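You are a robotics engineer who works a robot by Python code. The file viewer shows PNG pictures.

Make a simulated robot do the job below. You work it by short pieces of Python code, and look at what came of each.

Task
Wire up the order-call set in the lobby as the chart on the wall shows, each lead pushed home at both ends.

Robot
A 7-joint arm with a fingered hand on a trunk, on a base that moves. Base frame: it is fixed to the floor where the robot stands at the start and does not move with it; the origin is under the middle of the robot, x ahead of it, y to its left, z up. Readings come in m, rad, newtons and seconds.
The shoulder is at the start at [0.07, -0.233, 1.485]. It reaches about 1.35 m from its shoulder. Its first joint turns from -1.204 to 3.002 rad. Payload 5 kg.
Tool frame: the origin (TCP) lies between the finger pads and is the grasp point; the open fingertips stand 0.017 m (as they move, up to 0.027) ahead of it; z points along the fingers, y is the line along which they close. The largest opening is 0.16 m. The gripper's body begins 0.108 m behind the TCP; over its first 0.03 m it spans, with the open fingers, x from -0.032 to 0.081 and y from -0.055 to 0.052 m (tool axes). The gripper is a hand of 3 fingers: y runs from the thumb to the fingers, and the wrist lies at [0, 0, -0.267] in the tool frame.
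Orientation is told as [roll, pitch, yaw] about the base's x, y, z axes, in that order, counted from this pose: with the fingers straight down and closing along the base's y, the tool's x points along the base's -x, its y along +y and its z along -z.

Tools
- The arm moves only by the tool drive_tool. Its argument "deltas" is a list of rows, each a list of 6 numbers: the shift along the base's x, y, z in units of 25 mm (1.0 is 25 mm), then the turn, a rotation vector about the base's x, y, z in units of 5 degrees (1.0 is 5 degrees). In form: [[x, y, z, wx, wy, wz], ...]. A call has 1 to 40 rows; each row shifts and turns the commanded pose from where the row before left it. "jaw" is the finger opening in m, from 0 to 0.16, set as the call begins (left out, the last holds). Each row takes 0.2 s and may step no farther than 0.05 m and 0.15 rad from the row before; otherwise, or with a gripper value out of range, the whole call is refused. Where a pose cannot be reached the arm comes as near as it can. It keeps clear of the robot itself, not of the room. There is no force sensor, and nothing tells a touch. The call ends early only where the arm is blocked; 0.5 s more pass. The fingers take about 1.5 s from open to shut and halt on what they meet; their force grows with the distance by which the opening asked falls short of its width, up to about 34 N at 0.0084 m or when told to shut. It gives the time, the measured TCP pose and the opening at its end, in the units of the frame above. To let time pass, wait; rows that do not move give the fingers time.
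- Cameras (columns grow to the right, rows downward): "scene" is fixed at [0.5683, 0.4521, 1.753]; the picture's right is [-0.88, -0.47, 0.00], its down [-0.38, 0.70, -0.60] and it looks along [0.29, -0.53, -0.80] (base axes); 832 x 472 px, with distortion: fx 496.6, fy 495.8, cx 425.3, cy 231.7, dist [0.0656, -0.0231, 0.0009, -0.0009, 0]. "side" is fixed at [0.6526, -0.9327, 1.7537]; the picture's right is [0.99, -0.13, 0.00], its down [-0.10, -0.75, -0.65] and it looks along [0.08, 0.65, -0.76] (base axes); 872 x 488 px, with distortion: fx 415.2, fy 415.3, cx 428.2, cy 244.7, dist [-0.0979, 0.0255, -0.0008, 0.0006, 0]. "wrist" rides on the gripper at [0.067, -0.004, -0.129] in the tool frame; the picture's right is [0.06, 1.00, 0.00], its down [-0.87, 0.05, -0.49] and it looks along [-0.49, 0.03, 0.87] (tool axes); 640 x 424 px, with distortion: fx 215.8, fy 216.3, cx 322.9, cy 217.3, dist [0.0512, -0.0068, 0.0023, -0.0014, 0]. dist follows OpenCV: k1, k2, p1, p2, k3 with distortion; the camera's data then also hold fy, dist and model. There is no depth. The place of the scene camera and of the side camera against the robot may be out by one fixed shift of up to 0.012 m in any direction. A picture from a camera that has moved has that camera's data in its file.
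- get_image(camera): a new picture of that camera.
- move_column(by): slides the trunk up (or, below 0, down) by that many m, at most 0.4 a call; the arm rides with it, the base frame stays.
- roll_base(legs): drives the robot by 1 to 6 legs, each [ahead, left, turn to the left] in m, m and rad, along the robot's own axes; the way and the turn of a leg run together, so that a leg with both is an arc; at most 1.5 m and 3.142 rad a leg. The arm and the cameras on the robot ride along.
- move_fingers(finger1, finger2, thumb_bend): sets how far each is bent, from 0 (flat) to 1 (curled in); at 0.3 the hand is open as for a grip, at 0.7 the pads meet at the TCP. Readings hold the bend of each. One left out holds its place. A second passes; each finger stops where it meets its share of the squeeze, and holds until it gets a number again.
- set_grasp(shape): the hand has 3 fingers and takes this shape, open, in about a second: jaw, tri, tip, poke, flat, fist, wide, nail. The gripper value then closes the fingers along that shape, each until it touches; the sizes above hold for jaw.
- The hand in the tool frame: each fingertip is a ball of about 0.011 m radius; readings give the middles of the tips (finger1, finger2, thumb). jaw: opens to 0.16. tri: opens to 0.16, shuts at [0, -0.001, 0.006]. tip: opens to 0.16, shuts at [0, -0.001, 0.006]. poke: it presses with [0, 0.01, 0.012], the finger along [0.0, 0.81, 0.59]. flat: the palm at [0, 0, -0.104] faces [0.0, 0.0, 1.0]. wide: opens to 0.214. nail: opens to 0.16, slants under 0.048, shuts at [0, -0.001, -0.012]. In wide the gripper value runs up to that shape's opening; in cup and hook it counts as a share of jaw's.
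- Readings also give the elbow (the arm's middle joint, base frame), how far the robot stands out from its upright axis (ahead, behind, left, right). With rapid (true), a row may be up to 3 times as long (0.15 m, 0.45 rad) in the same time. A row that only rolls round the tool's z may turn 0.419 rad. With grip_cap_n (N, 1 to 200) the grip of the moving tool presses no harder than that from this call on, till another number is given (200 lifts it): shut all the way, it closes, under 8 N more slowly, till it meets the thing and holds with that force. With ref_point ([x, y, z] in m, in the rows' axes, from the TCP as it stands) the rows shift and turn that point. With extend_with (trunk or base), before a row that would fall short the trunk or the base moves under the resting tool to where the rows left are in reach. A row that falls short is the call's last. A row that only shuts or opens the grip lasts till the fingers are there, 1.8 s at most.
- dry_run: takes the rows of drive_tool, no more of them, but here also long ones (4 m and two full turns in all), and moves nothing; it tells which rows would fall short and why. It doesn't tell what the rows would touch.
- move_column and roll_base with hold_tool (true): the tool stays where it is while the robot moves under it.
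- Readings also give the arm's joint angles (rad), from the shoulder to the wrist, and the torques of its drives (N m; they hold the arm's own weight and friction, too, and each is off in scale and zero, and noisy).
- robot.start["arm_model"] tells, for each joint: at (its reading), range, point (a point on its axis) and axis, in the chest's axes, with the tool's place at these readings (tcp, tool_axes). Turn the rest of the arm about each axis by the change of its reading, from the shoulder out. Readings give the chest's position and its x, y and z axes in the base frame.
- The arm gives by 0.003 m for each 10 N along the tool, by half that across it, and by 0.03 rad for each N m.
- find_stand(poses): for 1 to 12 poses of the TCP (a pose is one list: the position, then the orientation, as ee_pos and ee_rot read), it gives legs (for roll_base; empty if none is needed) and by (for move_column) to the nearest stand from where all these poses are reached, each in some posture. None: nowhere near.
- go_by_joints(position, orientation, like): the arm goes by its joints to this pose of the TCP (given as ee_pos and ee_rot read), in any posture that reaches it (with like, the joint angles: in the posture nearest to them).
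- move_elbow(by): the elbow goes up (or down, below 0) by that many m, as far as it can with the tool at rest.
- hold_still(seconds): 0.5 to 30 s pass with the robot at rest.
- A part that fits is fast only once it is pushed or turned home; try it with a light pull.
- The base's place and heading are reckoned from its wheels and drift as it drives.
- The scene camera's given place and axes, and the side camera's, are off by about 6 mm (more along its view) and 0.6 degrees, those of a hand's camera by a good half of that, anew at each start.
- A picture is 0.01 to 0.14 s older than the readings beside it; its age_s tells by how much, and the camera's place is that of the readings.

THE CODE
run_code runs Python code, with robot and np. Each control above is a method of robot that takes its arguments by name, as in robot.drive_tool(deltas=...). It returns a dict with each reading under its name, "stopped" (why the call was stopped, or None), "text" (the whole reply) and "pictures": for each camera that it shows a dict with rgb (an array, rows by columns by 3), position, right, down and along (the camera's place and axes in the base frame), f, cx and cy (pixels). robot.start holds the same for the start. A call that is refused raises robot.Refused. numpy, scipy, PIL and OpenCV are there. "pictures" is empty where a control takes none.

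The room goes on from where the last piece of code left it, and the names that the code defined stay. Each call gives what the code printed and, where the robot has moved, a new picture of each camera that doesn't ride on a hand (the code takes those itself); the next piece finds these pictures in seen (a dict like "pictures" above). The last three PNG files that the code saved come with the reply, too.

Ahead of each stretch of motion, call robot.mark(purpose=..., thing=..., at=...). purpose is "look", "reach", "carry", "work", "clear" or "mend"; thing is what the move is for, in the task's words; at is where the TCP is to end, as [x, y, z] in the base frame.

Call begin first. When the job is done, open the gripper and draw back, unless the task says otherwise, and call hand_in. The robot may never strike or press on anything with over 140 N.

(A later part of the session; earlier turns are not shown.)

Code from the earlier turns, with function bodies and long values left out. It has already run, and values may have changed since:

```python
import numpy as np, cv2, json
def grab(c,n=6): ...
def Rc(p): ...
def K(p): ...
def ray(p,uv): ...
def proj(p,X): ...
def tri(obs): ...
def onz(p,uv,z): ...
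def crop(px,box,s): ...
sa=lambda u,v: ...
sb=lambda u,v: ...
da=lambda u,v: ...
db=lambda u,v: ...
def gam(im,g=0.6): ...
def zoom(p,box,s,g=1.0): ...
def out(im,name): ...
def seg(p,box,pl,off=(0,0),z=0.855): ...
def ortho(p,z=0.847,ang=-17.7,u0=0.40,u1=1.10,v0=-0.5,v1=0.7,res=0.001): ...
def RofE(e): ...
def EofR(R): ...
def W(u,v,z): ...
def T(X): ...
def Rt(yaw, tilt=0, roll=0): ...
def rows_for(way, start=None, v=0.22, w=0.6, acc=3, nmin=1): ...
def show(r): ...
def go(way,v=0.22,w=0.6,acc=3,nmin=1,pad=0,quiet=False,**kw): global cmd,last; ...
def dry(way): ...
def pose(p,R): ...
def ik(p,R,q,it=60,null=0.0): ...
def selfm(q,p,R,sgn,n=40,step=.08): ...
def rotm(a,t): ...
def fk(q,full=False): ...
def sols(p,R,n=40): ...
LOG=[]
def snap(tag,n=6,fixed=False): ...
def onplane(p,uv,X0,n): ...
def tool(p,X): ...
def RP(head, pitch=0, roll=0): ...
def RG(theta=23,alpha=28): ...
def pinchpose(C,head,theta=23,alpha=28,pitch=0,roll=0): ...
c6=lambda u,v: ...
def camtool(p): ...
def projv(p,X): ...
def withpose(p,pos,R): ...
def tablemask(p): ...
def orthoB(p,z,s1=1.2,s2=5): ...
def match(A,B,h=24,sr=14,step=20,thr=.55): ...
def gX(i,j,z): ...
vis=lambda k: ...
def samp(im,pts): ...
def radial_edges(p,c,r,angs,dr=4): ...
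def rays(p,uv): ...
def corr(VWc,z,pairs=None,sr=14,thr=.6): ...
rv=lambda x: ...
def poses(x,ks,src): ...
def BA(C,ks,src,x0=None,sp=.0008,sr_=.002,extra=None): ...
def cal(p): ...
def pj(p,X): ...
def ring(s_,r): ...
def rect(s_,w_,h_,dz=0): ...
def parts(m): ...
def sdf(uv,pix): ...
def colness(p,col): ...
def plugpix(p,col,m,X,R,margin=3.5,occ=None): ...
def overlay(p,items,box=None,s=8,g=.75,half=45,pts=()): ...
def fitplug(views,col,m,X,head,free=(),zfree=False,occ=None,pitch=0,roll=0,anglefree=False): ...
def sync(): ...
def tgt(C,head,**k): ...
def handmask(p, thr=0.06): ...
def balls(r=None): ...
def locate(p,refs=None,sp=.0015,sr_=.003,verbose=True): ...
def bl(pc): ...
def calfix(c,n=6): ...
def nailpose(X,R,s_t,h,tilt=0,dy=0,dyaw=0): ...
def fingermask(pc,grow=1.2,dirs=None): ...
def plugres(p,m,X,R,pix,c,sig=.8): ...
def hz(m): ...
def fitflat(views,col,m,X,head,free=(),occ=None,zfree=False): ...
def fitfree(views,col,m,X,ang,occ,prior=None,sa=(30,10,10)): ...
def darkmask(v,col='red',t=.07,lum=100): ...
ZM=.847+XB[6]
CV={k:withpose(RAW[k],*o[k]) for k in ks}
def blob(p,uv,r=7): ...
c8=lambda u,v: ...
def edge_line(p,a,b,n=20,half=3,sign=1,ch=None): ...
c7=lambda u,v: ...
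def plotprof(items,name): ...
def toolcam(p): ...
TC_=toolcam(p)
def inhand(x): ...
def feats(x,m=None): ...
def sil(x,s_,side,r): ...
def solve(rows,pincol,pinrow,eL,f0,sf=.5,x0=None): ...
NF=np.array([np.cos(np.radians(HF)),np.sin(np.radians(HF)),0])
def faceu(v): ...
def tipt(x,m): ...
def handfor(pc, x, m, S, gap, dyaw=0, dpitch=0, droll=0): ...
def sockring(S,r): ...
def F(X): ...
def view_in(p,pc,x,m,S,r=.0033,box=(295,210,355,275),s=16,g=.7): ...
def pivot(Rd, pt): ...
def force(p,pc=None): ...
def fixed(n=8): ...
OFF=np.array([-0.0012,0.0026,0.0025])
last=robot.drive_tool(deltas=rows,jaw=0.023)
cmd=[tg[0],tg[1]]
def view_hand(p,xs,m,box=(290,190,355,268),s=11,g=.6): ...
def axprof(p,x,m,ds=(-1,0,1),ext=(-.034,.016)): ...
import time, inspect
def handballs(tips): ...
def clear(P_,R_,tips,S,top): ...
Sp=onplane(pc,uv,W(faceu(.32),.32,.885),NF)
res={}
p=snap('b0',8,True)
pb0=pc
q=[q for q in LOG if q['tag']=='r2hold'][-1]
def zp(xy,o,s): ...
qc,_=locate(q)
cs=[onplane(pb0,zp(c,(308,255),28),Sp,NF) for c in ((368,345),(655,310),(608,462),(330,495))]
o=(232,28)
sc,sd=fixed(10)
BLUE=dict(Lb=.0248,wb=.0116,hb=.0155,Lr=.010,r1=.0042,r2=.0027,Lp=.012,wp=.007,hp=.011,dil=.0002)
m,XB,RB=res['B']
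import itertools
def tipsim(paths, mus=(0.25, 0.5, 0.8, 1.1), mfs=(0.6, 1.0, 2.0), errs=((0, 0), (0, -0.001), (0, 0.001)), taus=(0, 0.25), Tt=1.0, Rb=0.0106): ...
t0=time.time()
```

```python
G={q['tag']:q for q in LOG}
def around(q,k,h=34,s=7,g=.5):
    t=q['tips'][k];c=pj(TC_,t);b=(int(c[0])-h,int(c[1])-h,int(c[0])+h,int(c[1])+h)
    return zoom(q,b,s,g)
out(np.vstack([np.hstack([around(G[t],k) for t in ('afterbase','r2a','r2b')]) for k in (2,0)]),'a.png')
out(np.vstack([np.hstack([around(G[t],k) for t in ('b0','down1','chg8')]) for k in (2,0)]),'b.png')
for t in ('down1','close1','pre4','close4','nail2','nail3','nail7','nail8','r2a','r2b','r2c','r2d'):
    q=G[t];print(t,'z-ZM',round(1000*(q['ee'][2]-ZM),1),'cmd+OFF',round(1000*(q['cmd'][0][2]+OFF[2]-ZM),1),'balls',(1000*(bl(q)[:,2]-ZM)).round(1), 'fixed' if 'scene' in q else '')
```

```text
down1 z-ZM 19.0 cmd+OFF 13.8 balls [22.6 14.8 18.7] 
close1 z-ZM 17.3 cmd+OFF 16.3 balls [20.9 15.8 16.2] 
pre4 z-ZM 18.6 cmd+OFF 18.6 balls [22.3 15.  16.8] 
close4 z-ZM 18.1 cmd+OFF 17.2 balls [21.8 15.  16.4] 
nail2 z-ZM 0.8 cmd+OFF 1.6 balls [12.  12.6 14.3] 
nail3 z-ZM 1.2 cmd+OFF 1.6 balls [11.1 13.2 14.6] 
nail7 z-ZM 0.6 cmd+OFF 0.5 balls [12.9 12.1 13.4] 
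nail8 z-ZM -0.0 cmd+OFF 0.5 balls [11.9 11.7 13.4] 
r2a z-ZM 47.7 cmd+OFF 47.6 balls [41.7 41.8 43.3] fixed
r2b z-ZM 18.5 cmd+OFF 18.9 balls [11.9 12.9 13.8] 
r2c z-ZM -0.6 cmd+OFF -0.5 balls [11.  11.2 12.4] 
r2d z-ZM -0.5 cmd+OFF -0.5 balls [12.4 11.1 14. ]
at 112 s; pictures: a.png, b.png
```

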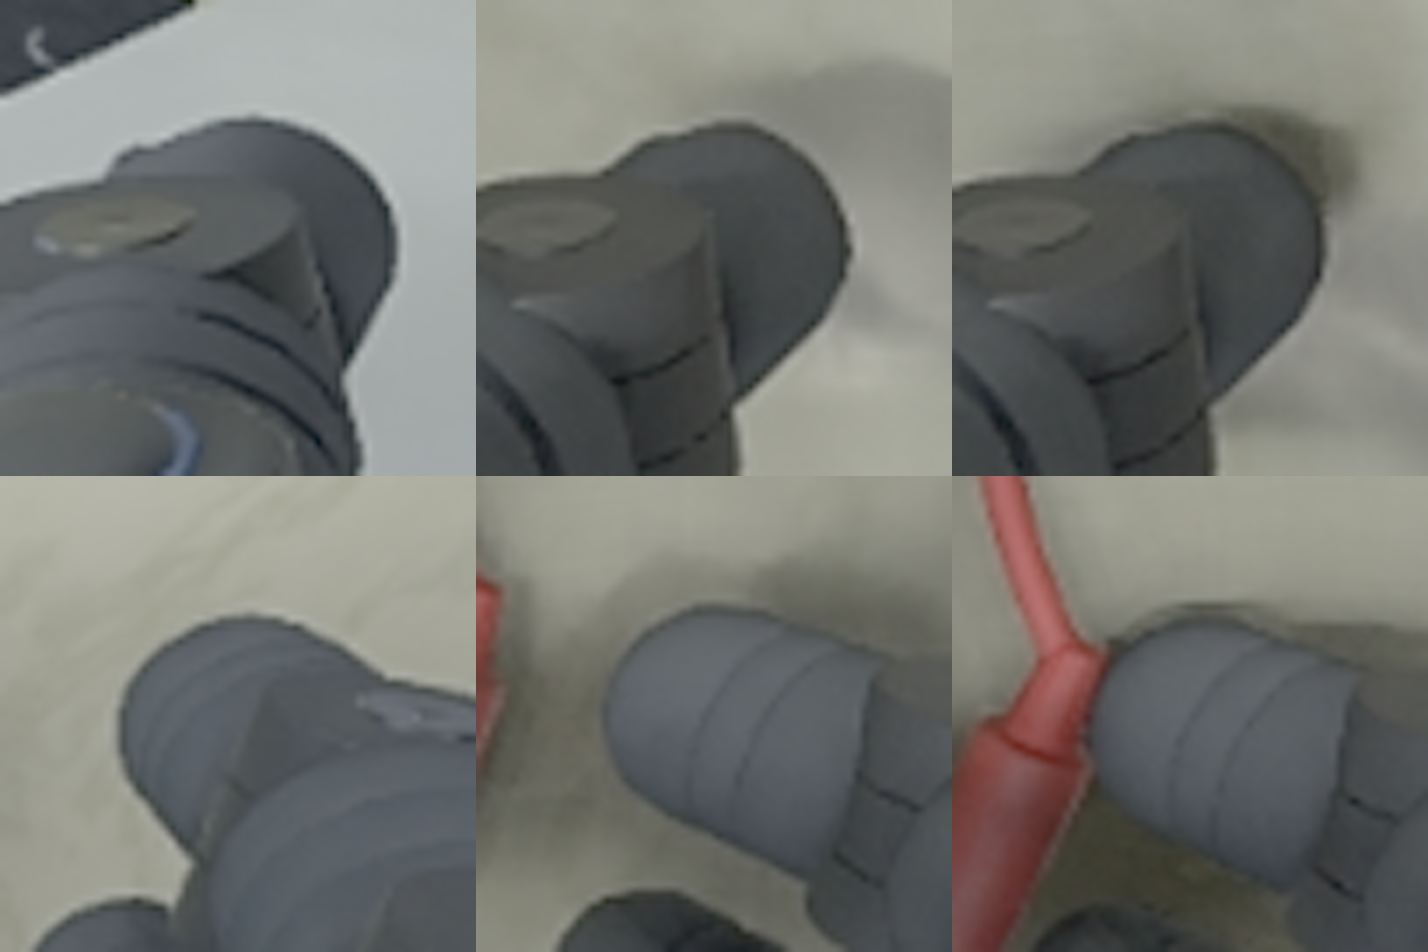

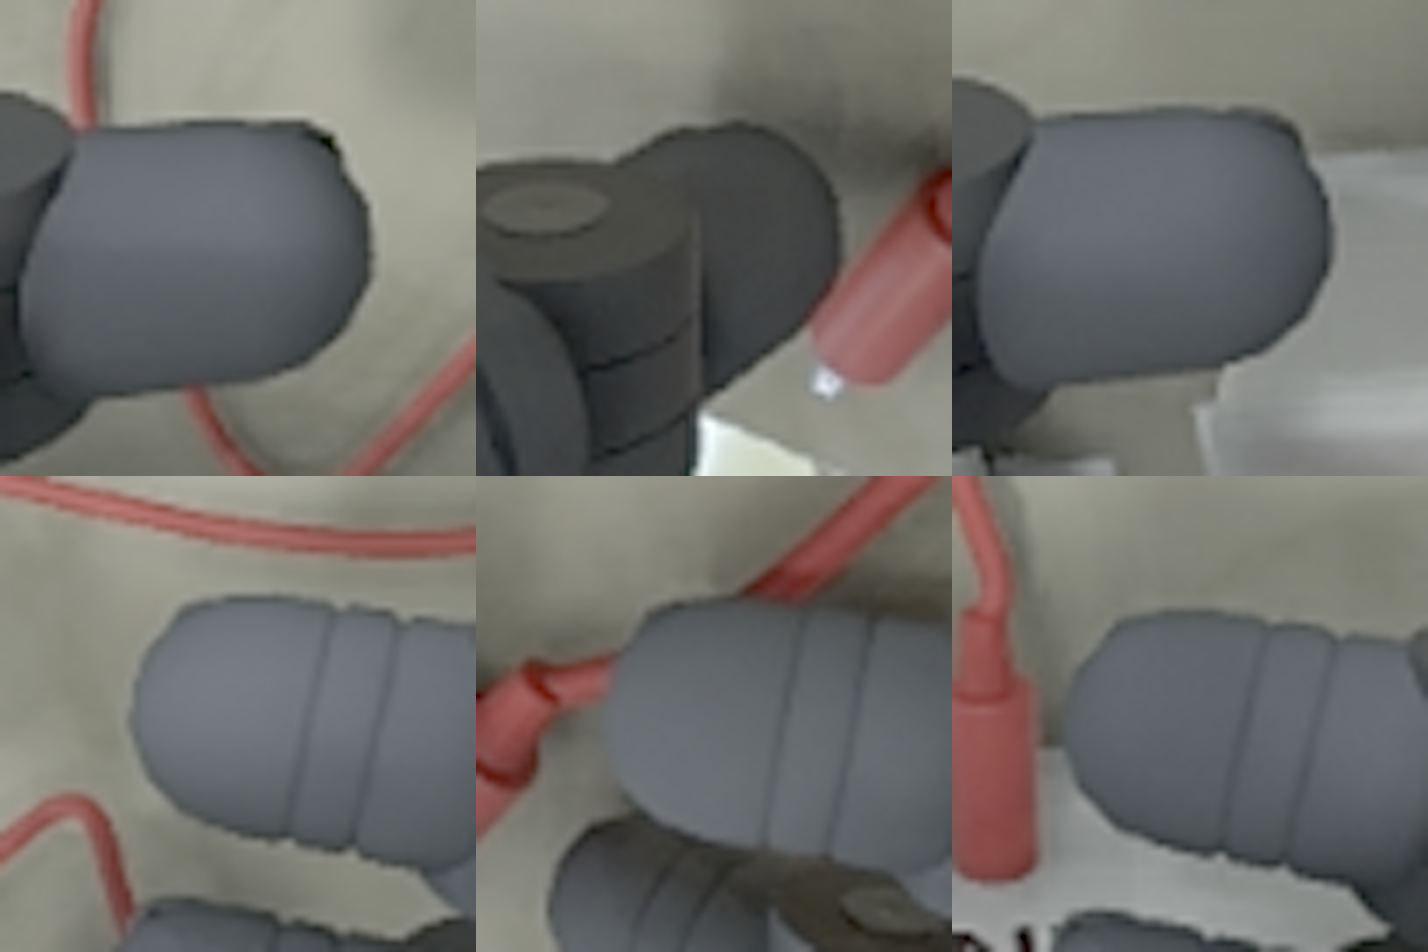

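```python
def handgrid(q,cam,box,s,g=.5,xs=(-.035,-.06),zs=(-.108,-.138,-.167,-.2),y=0):
    qc,_=locate(q,verbose=False);c=withpose(q[cam],CV[cam]['position'],Rc(CV[cam]))
    im=zoom(c,box,s,g);f=lambda uv:tuple(int(a) for a in (uv-box[:2]+.5)*s-.5)
    for x in xs:
        for z in zs: cv2.circle(im,f(pj(c,qc['ee']+qc['R']@[x,y,z])),3,(0,255,255),1)
    return im
print([q['tag'] for q in LOG if 'side' in q])
out(handgrid(G['b0'],'side',(425,60,500,170),9),'a.png')
out(handgrid(G['chg1'],'side',(430,40,520,165),8),'b.png')
out(handgrid(G['r2hold'],'side',(395,210,470,300),11),'c.png')
```

```text
['afterbase', 'hover1', 'hover1b', 'hover1c', 'poke', 'pre1', 'open2', 'chg1', 'chg2', 'chg3', 'chg4', 'chg5', 'chg6', 'chg8', 'r2a', 'r2e', 'ctx0', 'r2hold', 'r2pre', 'r2g2', 'r2in1', 'r2in2', 'r2in3', 'r2in4', 'r2pull', 'b0']
at 112 s; pictures: a.png, b.png, c.png
```

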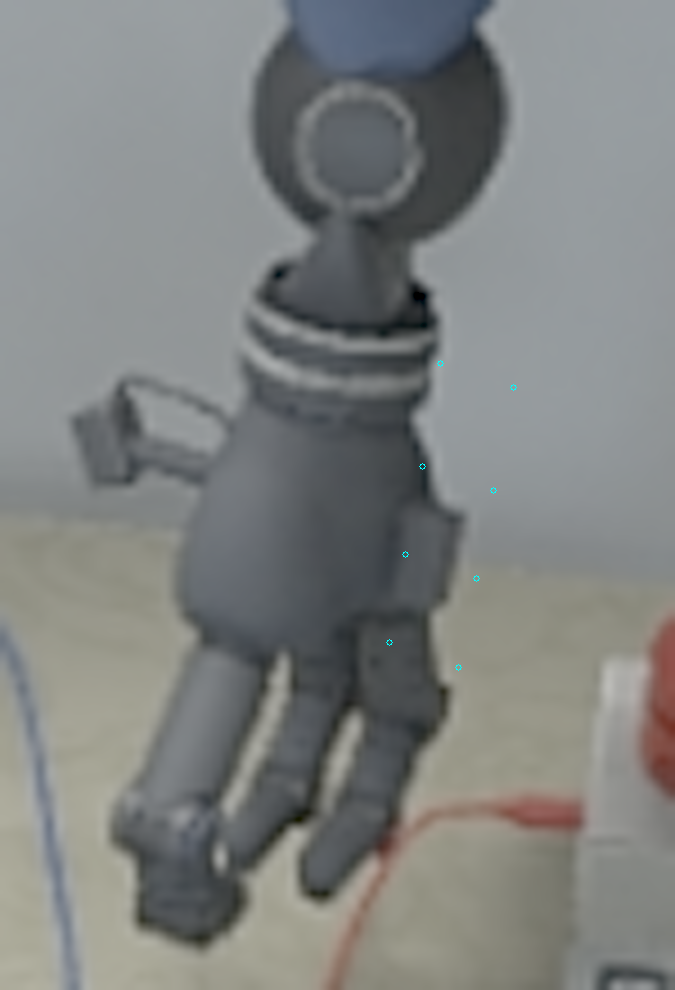

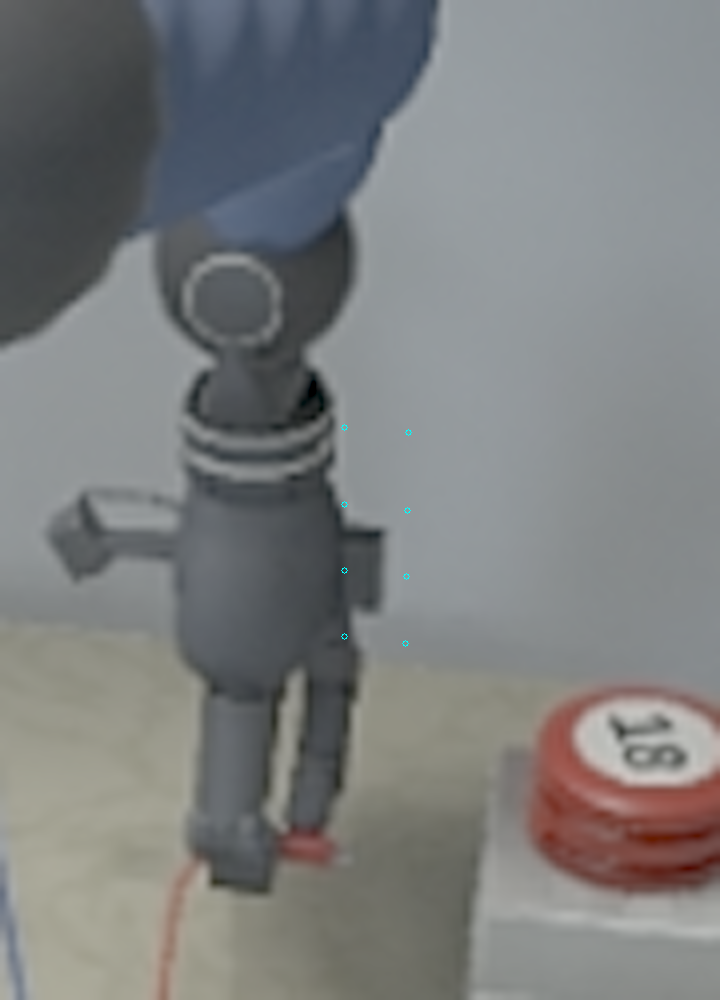

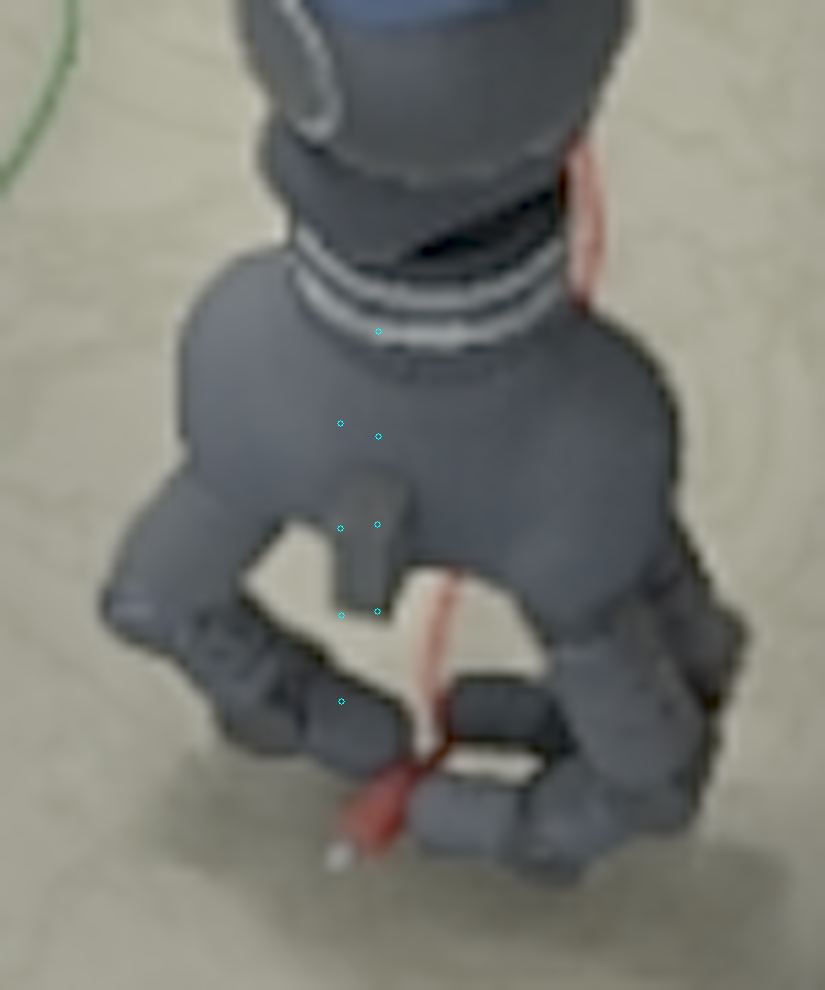

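```python
tipsim([[(-19,16),(3,26)],[(-19,15),(0,14.5),(19,26)],[(-19,15),(0,14.5),(17,27)],[(-19,15),(0,14.5),(12,23),(22,26)],[(-19,15),(-2,14.5),(10,24),(19,27)]],mus=(.25,.4,.6,.9),mfs=(.5,.8,1.2,2.),Tt=1.4,Rb=.0119)
BLUE=dict(Lb=.0248,wb=.0114,hb=.0158,Lr=.010,r1=.0042,r2=.0027,Lp=.0125,wp=.007,hp=.011,dil=.0002)
mA,XA,RA=res['A']
Rs=Rt(-62,0,4);print((Rs@[0,1,0])[2])
def thumbpose(e,h,s,R,tip,X=None,Rp=None):
    X=XA if X is None else X;Rp=RA if Rp is None else Rp
    c=X-Rp[:,0]*s+Rp[:,1]*e;c=np.r_[c[:2],ZM+h];return (c-R@tip-OFF,R)
tg=thumbpose(-.0195,.05,.014,Rs,np.array([0,-.0419,.0045]))
print(T(tg[0]),dry([tg]))
```

```text
[(-19, 16), (3, 26)] ok 0.90 by table mu [0.58, 1.0, 1.0, 1.0] by finger mu [0.75, 0.83, 1.0, 1.0] over 0.0 x 13.5..16.2
[(-19, 15), (0, 14.5), (19, 26)] ok 0.79 by table mu [0.5, 1.0, 1.0, 0.67] by finger mu [0.71, 0.62, 0.92, 0.92] over 0.06 x 19.8..34.4
[(-19, 15), (0, 14.5), (17, 27)] ok 0.81 by table mu [0.42, 0.88, 1.0, 0.96] by finger mu [0.71, 0.71, 0.92, 0.92] over 0.0 x 17.6..34.0
[(-19, 15), (0, 14.5), (12, 23), (22, 26)] ok 0.85 by table mu [0.5, 1.0, 1.0, 0.92] by finger mu [0.71, 0.71, 1.0, 1.0] over 0.02 x 18.0..34.3
[(-19, 15), (-2, 14.5), (10, 24), (19, 27)] ok 0.85 by table mu [0.5, 1.0, 1.0, 0.92] by finger mu [0.71, 0.75, 1.0, 0.96] over 0.01 x 15.4..31.9
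0.0697564737441253
[0.7377 0.305  0.9043] every row is in reach
fingertips at the last pose, as now bent (base frame): [[0.808, 0.093, 0.919], [0.823, 0.067, 0.919], [0.771, 0.057, 0.917]]
at 112 s; pictures: scene, side
```

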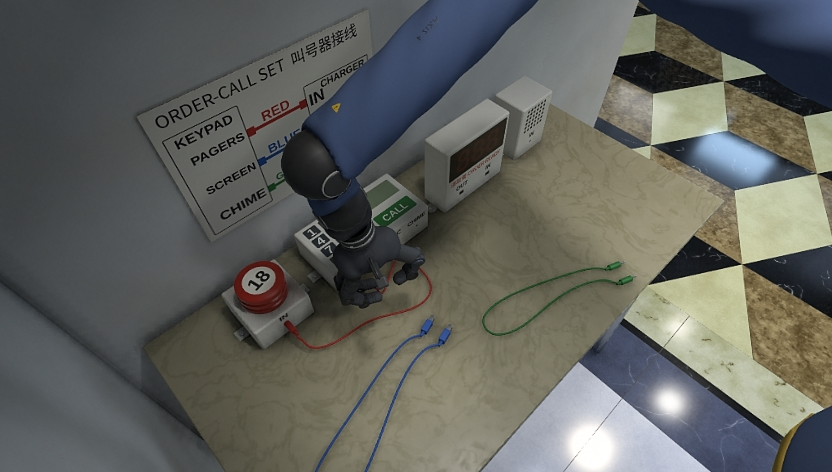

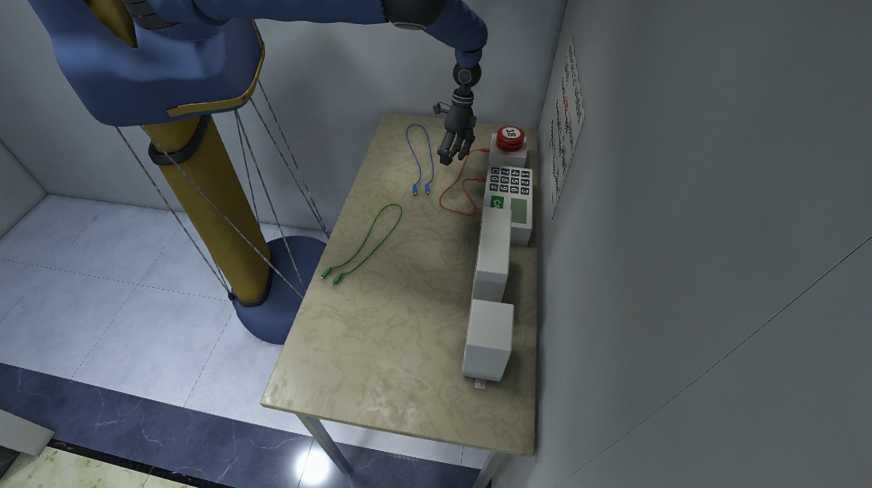

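```python
robot.mark(purpose='reach',thing='blue lead, first plug',at=[float(a) for a in tg[0]])
go([tg],v=.12,w=.5,acc=3,jaw=.07)
p=snap('b1',8,True);pc,_=locate(p);pb1=pc
occ=fingermask(pc)
sc,sd=fixed(6)
for nm in 'AB':
    m,X,R,hd,e=fitflat([pb0,pc],'blue',BLUE,res[nm][1],-92.5,occ=[None,occ])
    print(nm,T(X).round(4),round(hd,1),round(e,2));res[nm]=(m,X,R)
out(zoom(p,(0,0,640,424),2,.7),'a.png')
out(overlay(pc,list(res.values()),box=(190,110,330,250),s=7,g=.7),'b.png')
```

```text
t 114.8 stop None pos [0.7945 0.069  0.9046] uvz [0.7359 0.3073 0.9046] rot [  3.84   0.06 -62.17] 
  err mm(uvz) [-1.8  2.3  0.3] deg [-0.02  0.17 -0.17] gap 0.0699 bend [0.53, 0.53, 0.51] 
  tips [[0.0151, 0.0445, 0.0049], [-0.0157, 0.0464, 0.0052], [-0.0001, -0.0469, 0.0033]] 
  q [1.585, 0.696, -2.108, 1.962, -1.021, -0.234, 2.286] tau [47.86, -0.96, 12.56, 1.59, 0.21, -0.24, -0.28]
b1 607 corr [ 0.3 -0.6  0.2 -1.4 -2.   2.1] sg [0.1 0.1 0.1 0.4 0.6 0.3] rms 0.19 true-cmd [-0.7  2.2  0.4]
A [0.7295 0.2692 0.8573] -92.3 0.81
B [0.6911 0.258  0.8573] -92.3 1.19
at 115 s; pictures: scene, side, a.png, b.png
```

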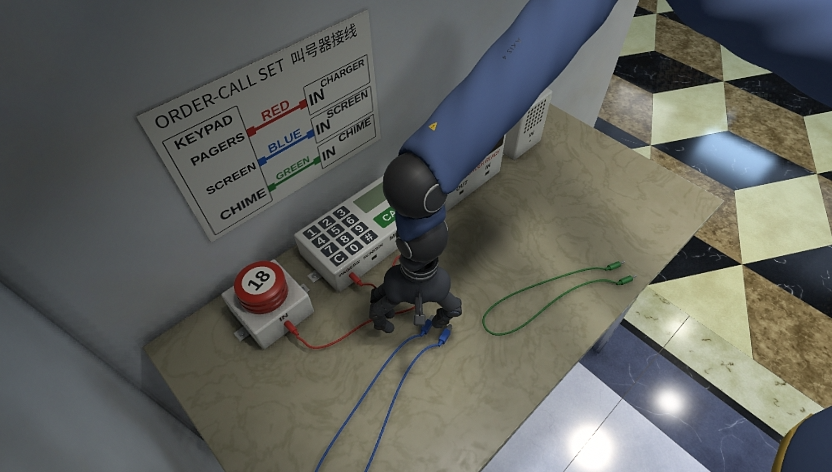

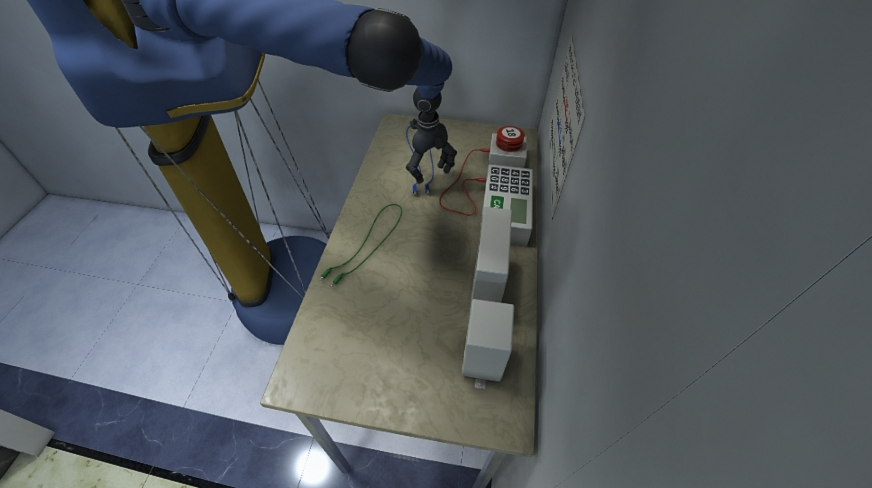

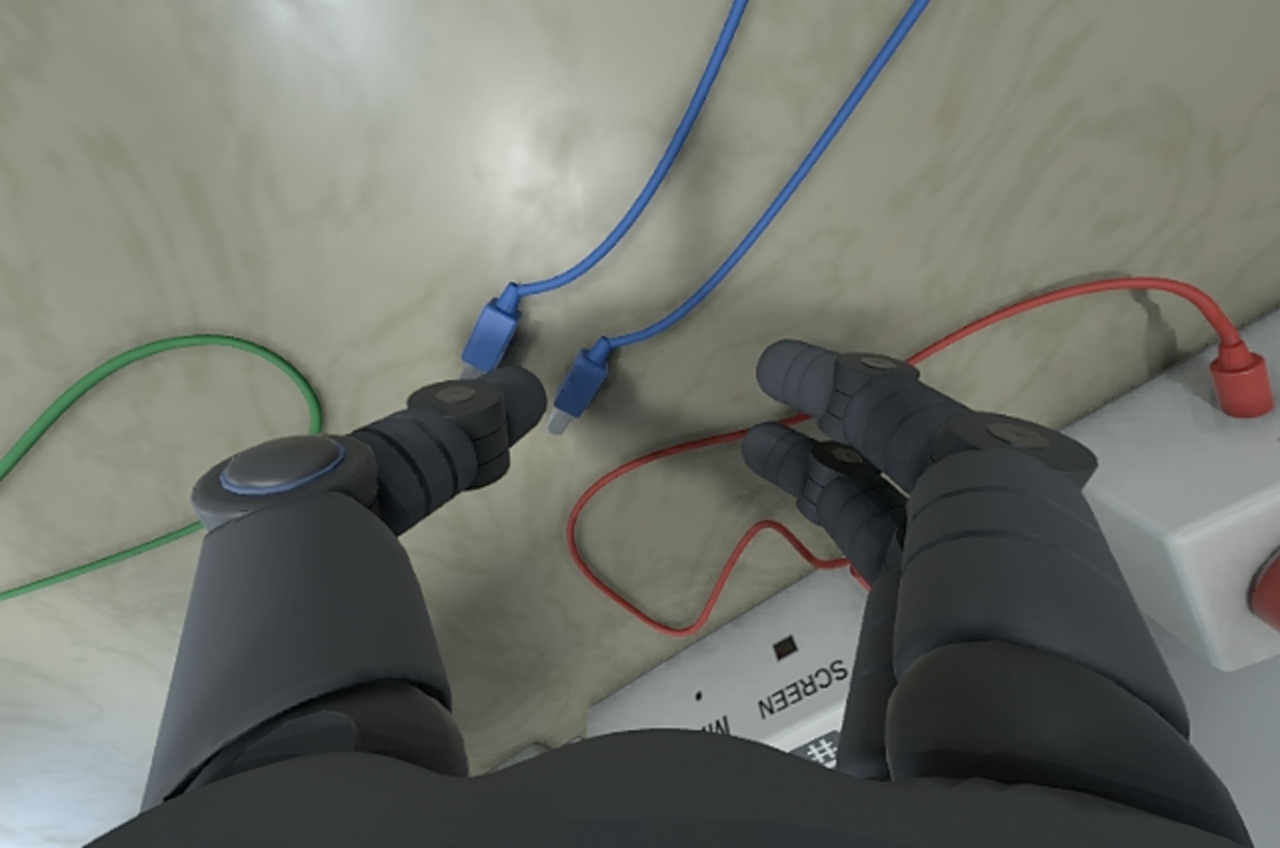

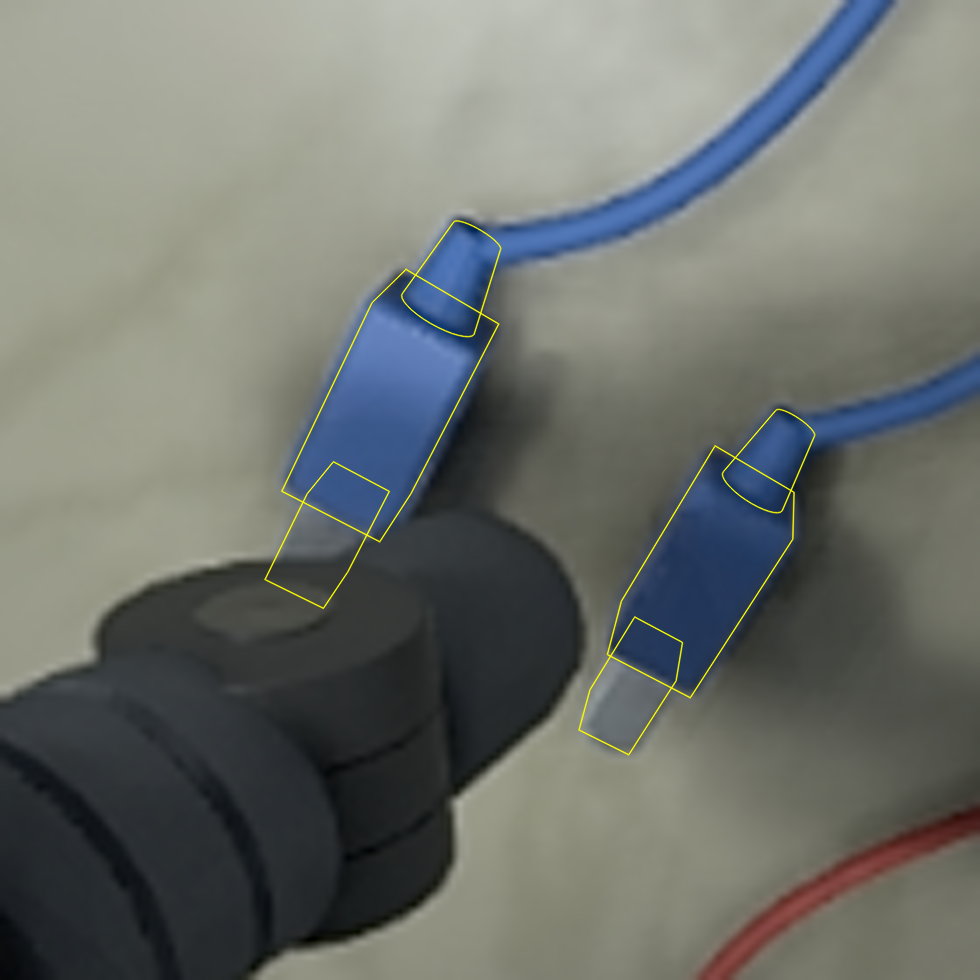

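```python
mA,XA,RA=res['A']
OFF=pc['ee']-cmd[0];print(OFF)
tip=np.array([0,-.0469,.004])
def seq(parts_,**kw):
    # several smooth stretches in one call
    global last,cmd
    s=cmd;rows=[]
    for way,v,acc,pad in parts_:
        rows+=rows_for(way,s,v,.6,acc)+[[0]*6]*pad;s=[np.array(way[-1][0]),way[-1][1]]
    last=robot.drive_tool(deltas=[[float(x) for x in r] for r in rows],**kw);cmd=s;show(last)
    if last['stopped']: print(last['text'])
tp=lambda e,h: thumbpose(e/1000,h/1000,.0155,Rs,tip)
robot.mark(purpose='work',thing='tip the blue plug flat to match its socket',at=[float(a) for a in tp(24,40)[0]])
seq([([tp(-19.3,32),tp(-19.3,15.2)],.05,2,1),([tp(0,15),tp(12,23.5),tp(21,27),tp(22,42)],.028,1,0)])
p=snap('b2',8,True);pc,_=locate(p)
out(zoom(p,(0,0,640,424),2,.7),'a.png')
out(zoom(p['scene'],(380,290,470,370),11,.6),'b.png')
out(zoom(p['side'],(400,160,460,210),16,.6),'c.png')
```

```text
[-0.0007  0.0022  0.0004]
t 119.3 stop None pos [0.8392 0.0718 0.898 ] uvz [0.7776 0.3235 0.898 ] rot [  3.84   0.06 -62.17] 
  err mm(uvz) [-2.7  2.1 -0.2] deg [-0.02  0.17 -0.17] gap 0.0699 bend [0.53, 0.53, 0.51] 
  tips [[0.0151, 0.0445, 0.0049], [-0.0157, 0.0464, 0.0052], [-0.0001, -0.0469, 0.0033]] 
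  q [1.58, 0.658, -2.1, 1.855, -1.011, -0.182, 2.232] tau [50.75, -0.18, 13.33, 0.34, 0.16, -0.28, -0.28]
b2 419 corr [ 0.4  0.5  0.7 -1.5 -2.9  2.5] sg [0.1 0.1 0.1 0.5 0.7 0.4] rms 0.22 true-cmd [-1.6  3.3  0.5]
at 119 s; pictures: scene, side, a.png, b.png, c.png
```

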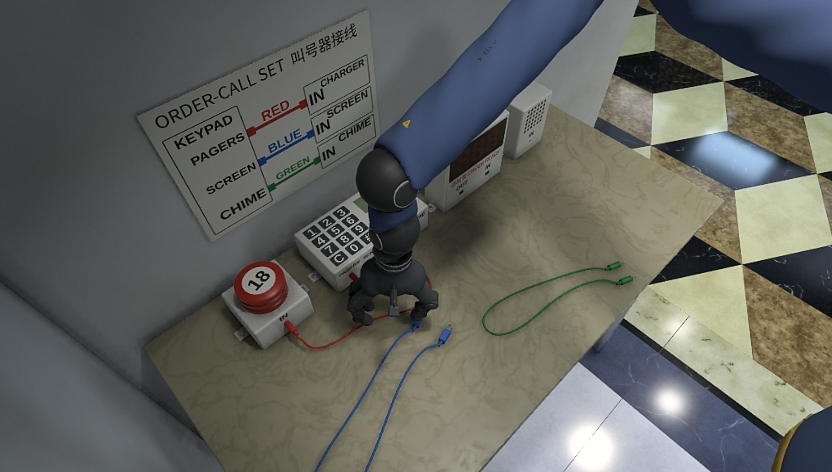

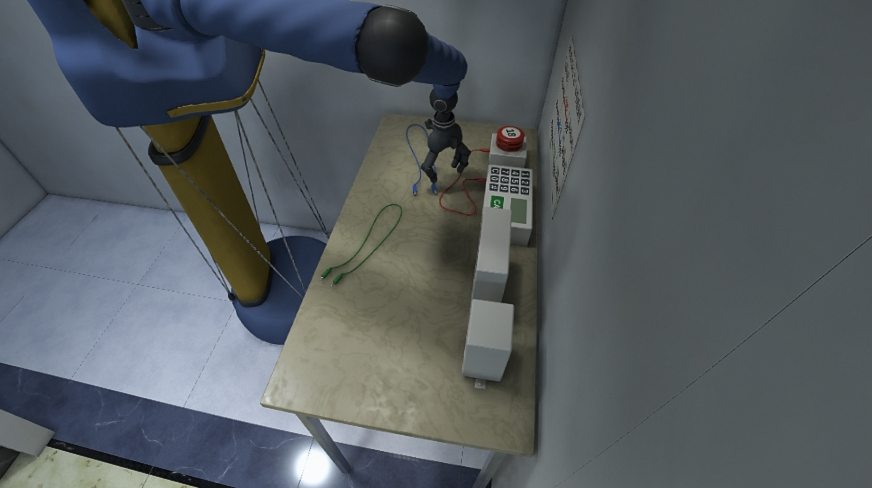

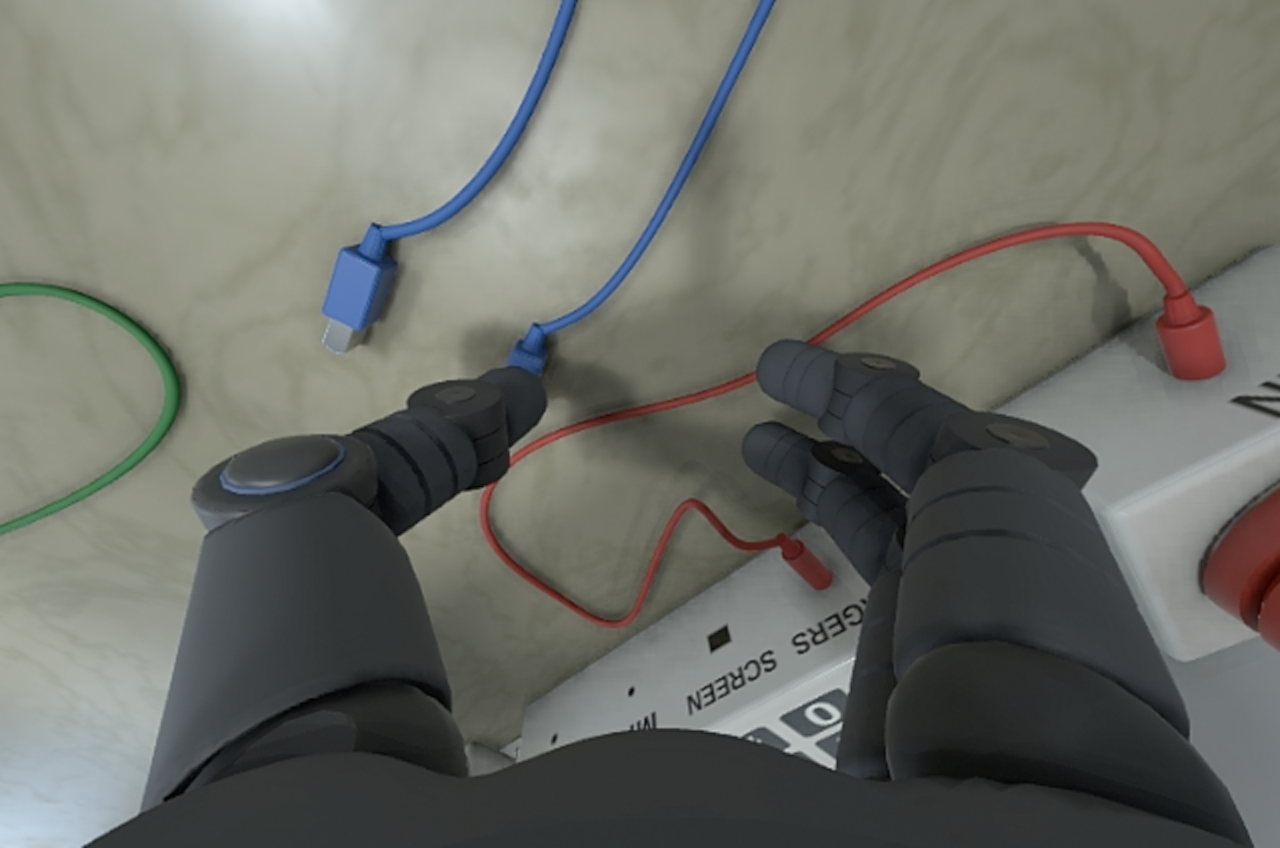

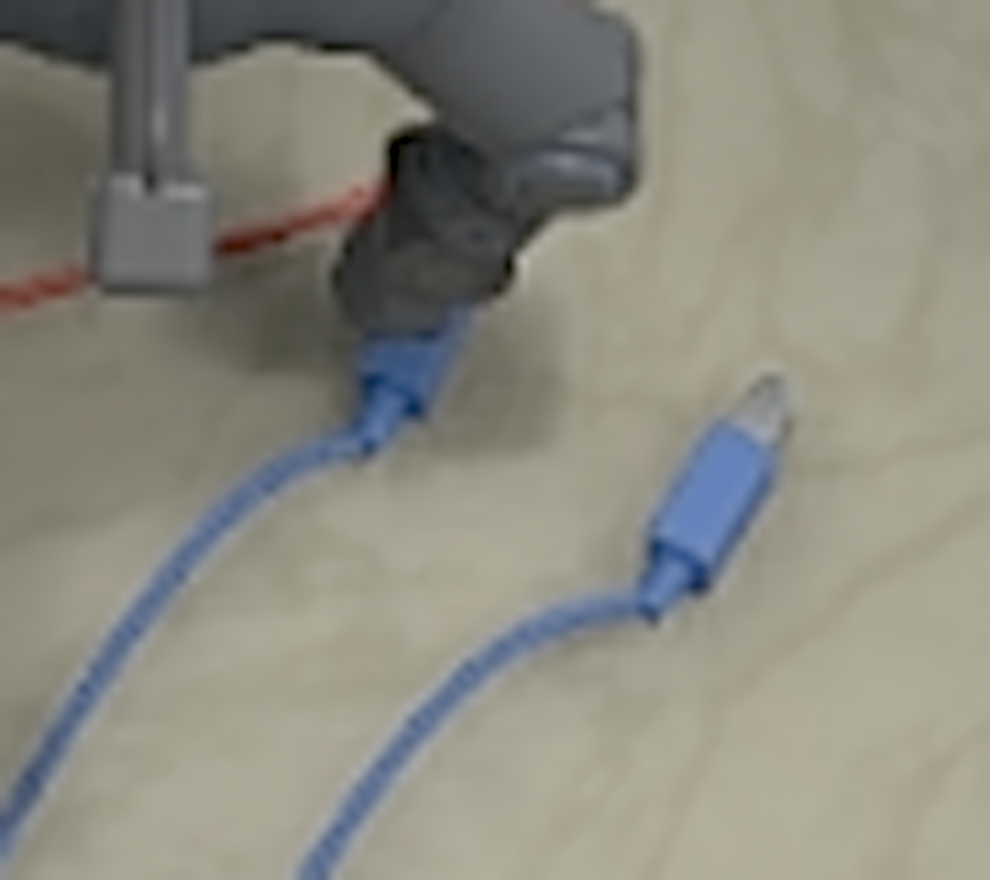

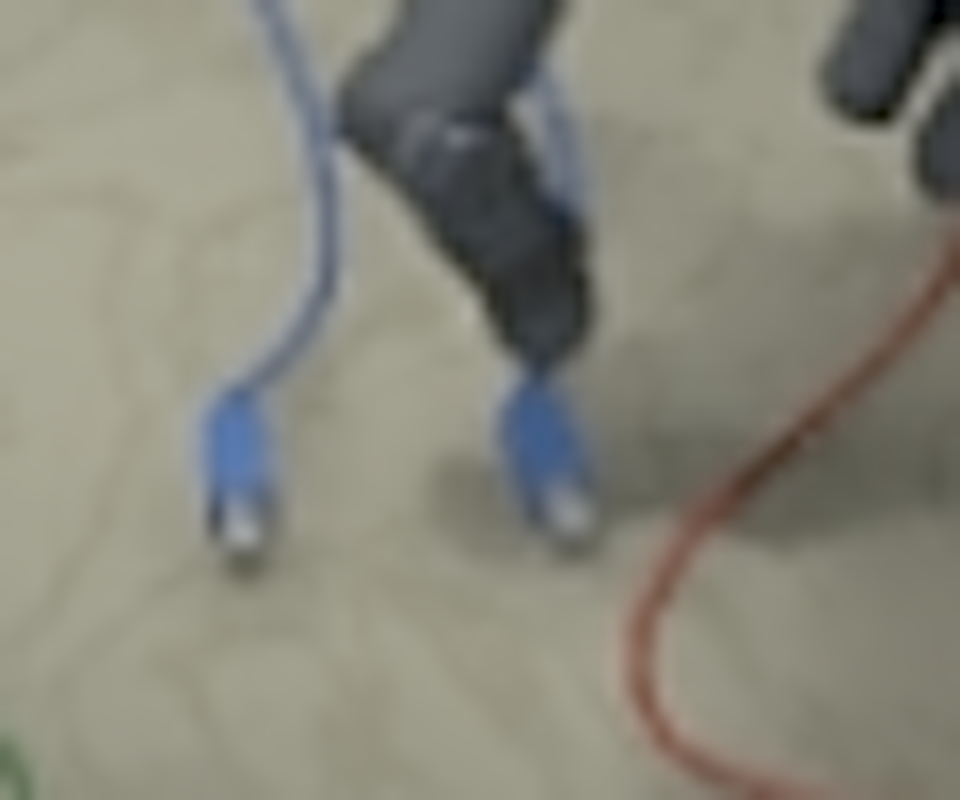

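```python
pb2=pc
sc,sd=fixed(8)
occ=fingermask(pc)
def handocc(c,pc,grow=1.5):
    m=np.zeros(c['f32'].shape[:2],np.uint8);g=c['f32'];dark=(g.max(2)-g.min(2)<18)&(g.mean(2)<95)
    return cv2.dilate(dark.astype(np.uint8),np.ones((3,3),np.uint8))>0
m,X,R,hd,e=fitflat([pc,sc,sd],'blue',BLUE,XA+RA[:,1]*.021,-86,occ=[occ,handocc(sc,pc),None])
print(T(X).round(4),round(hd,1),round(e,2),((X-XA)@RA*1000).round(1));res['A']=(m,X,R)
out(overlay(pc,list(res.values()),box=(150,100,300,220),s=7,g=.7),'a.png')
out(overlay(sc,list(res.values()),box=(400,305,465,355),s=15),'b.png')
tipsim([[(-18,13.5),(-6,21),(4,23.5),(13,23),(14,35)],[(-18,13.5),(-7,21.5),(3,24.5),(13,23.5),(14,35)],[(-18,13.5),(-8,22),(2,25),(12,24),(13,35)],[(-18,13.5),(-5,13.5),(5,21.5),(15,24.5),(25,23.5),(26,35)],[(-18,13.5),(-5,13.5),(5,22.5),(14,25),(24,24),(25,35)]],mus=(.3,.5,.7,1.),mfs=(.5,.8,1.2,2.),taus=(0,.5),Tt=1.6)
```

```text
[0.7535 0.2741 0.8573] -82.0 0.9 [ 1.7 24.5  0. ]
[(-18, 13.5), (-6, 21), (4, 23.5), (13, 23), (14, 35)] ok 1.00 by table mu [1.0, 1.0, 1.0, 1.0] by finger mu [1.0, 1.0, 1.0, 1.0] over 0.0 x 13.4..15.4
[(-18, 13.5), (-7, 21.5), (3, 24.5), (13, 23.5), (14, 35)] ok 1.00 by table mu [1.0, 1.0, 1.0, 1.0] by finger mu [1.0, 1.0, 1.0, 1.0] over 0.0 x 13.4..15.2
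[(-18, 13.5), (-8, 22), (2, 25), (12, 24), (13, 35)] ok 1.00 by table mu [1.0, 1.0, 1.0, 1.0] by finger mu [1.0, 1.0, 1.0, 1.0] over 0.0 x 13.4..15.2
[(-18, 13.5), (-5, 13.5), (5, 21.5), (15, 24.5), (25, 23.5), (26, 35)] ok 0.96 by table mu [1.0, 1.0, 1.0, 0.83] by finger mu [0.92, 1.0, 1.0, 0.92] over 0.04 x 13.3..29.6
[(-18, 13.5), (-5, 13.5), (5, 22.5), (14, 25), (24, 24), (25, 35)] ok 0.98 by table mu [1.0, 1.0, 1.0, 0.92] by finger mu [0.96, 1.0, 1.0, 0.96] over 0.02 x 13.3..29.0
at 119 s; pictures: a.png, b.png
```

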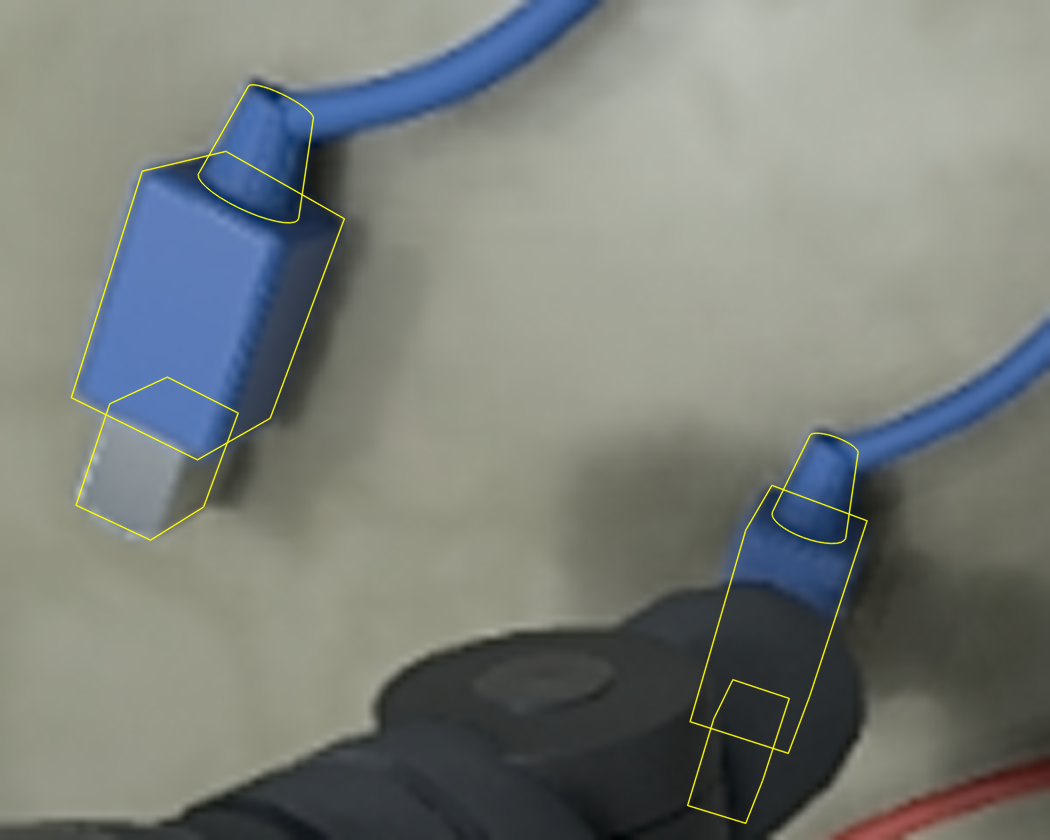

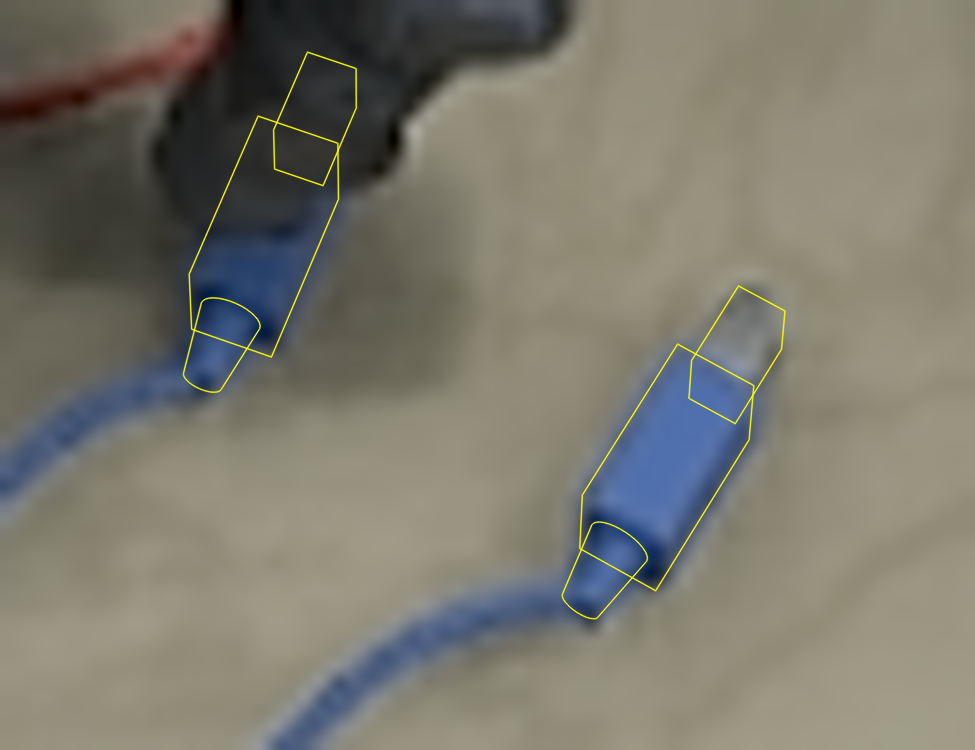

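```python
occs=[occ,handocc(sc,pc),None]
for r0 in (0,-25,-45):
    X,R,ang,e,sg=fitfree([pc,sc,sd],'blue',BLUE,res['A'][1],[-82,0,r0],occs,sa=(30,10,60))
    print(r0,T(X).round(4),(X[2]-ZM).round(4),ang.round(1),round(e,2),sg.round(4))
out(overlay(pc,[(BLUE,X,R)],box=(240,152,290,202),s=18,g=.6),'a.png')
out(overlay(sc,[(BLUE,X,R)],box=(400,305,440,345),s=22,g=.6),'b.png')
out(overlay(sd,[(BLUE,X,R)],box=(422,176,446,200),s=36,g=.6),'c.png')
```

```text
0 [0.7521 0.2749 0.8619] 0.0125 [-84.6   5.    3. ] 0.69 [0.0001 0.0003 0.0007 0.3703 1.3854 0.3456]
-25 [0.7504 0.2756 0.8657] 0.0163 [-87.7   7.9  -4.3] 0.8 [0.0001 0.0002 0.0006 0.3541 1.3972 0.3324]
-45 [0.7501 0.2761 0.8673] 0.0179 [-88.1   6.   -3.4] 0.8 [0.0001 0.0003 0.0007 0.3411 1.524  0.3206]
at 119 s; pictures: a.png, b.png, c.png
```

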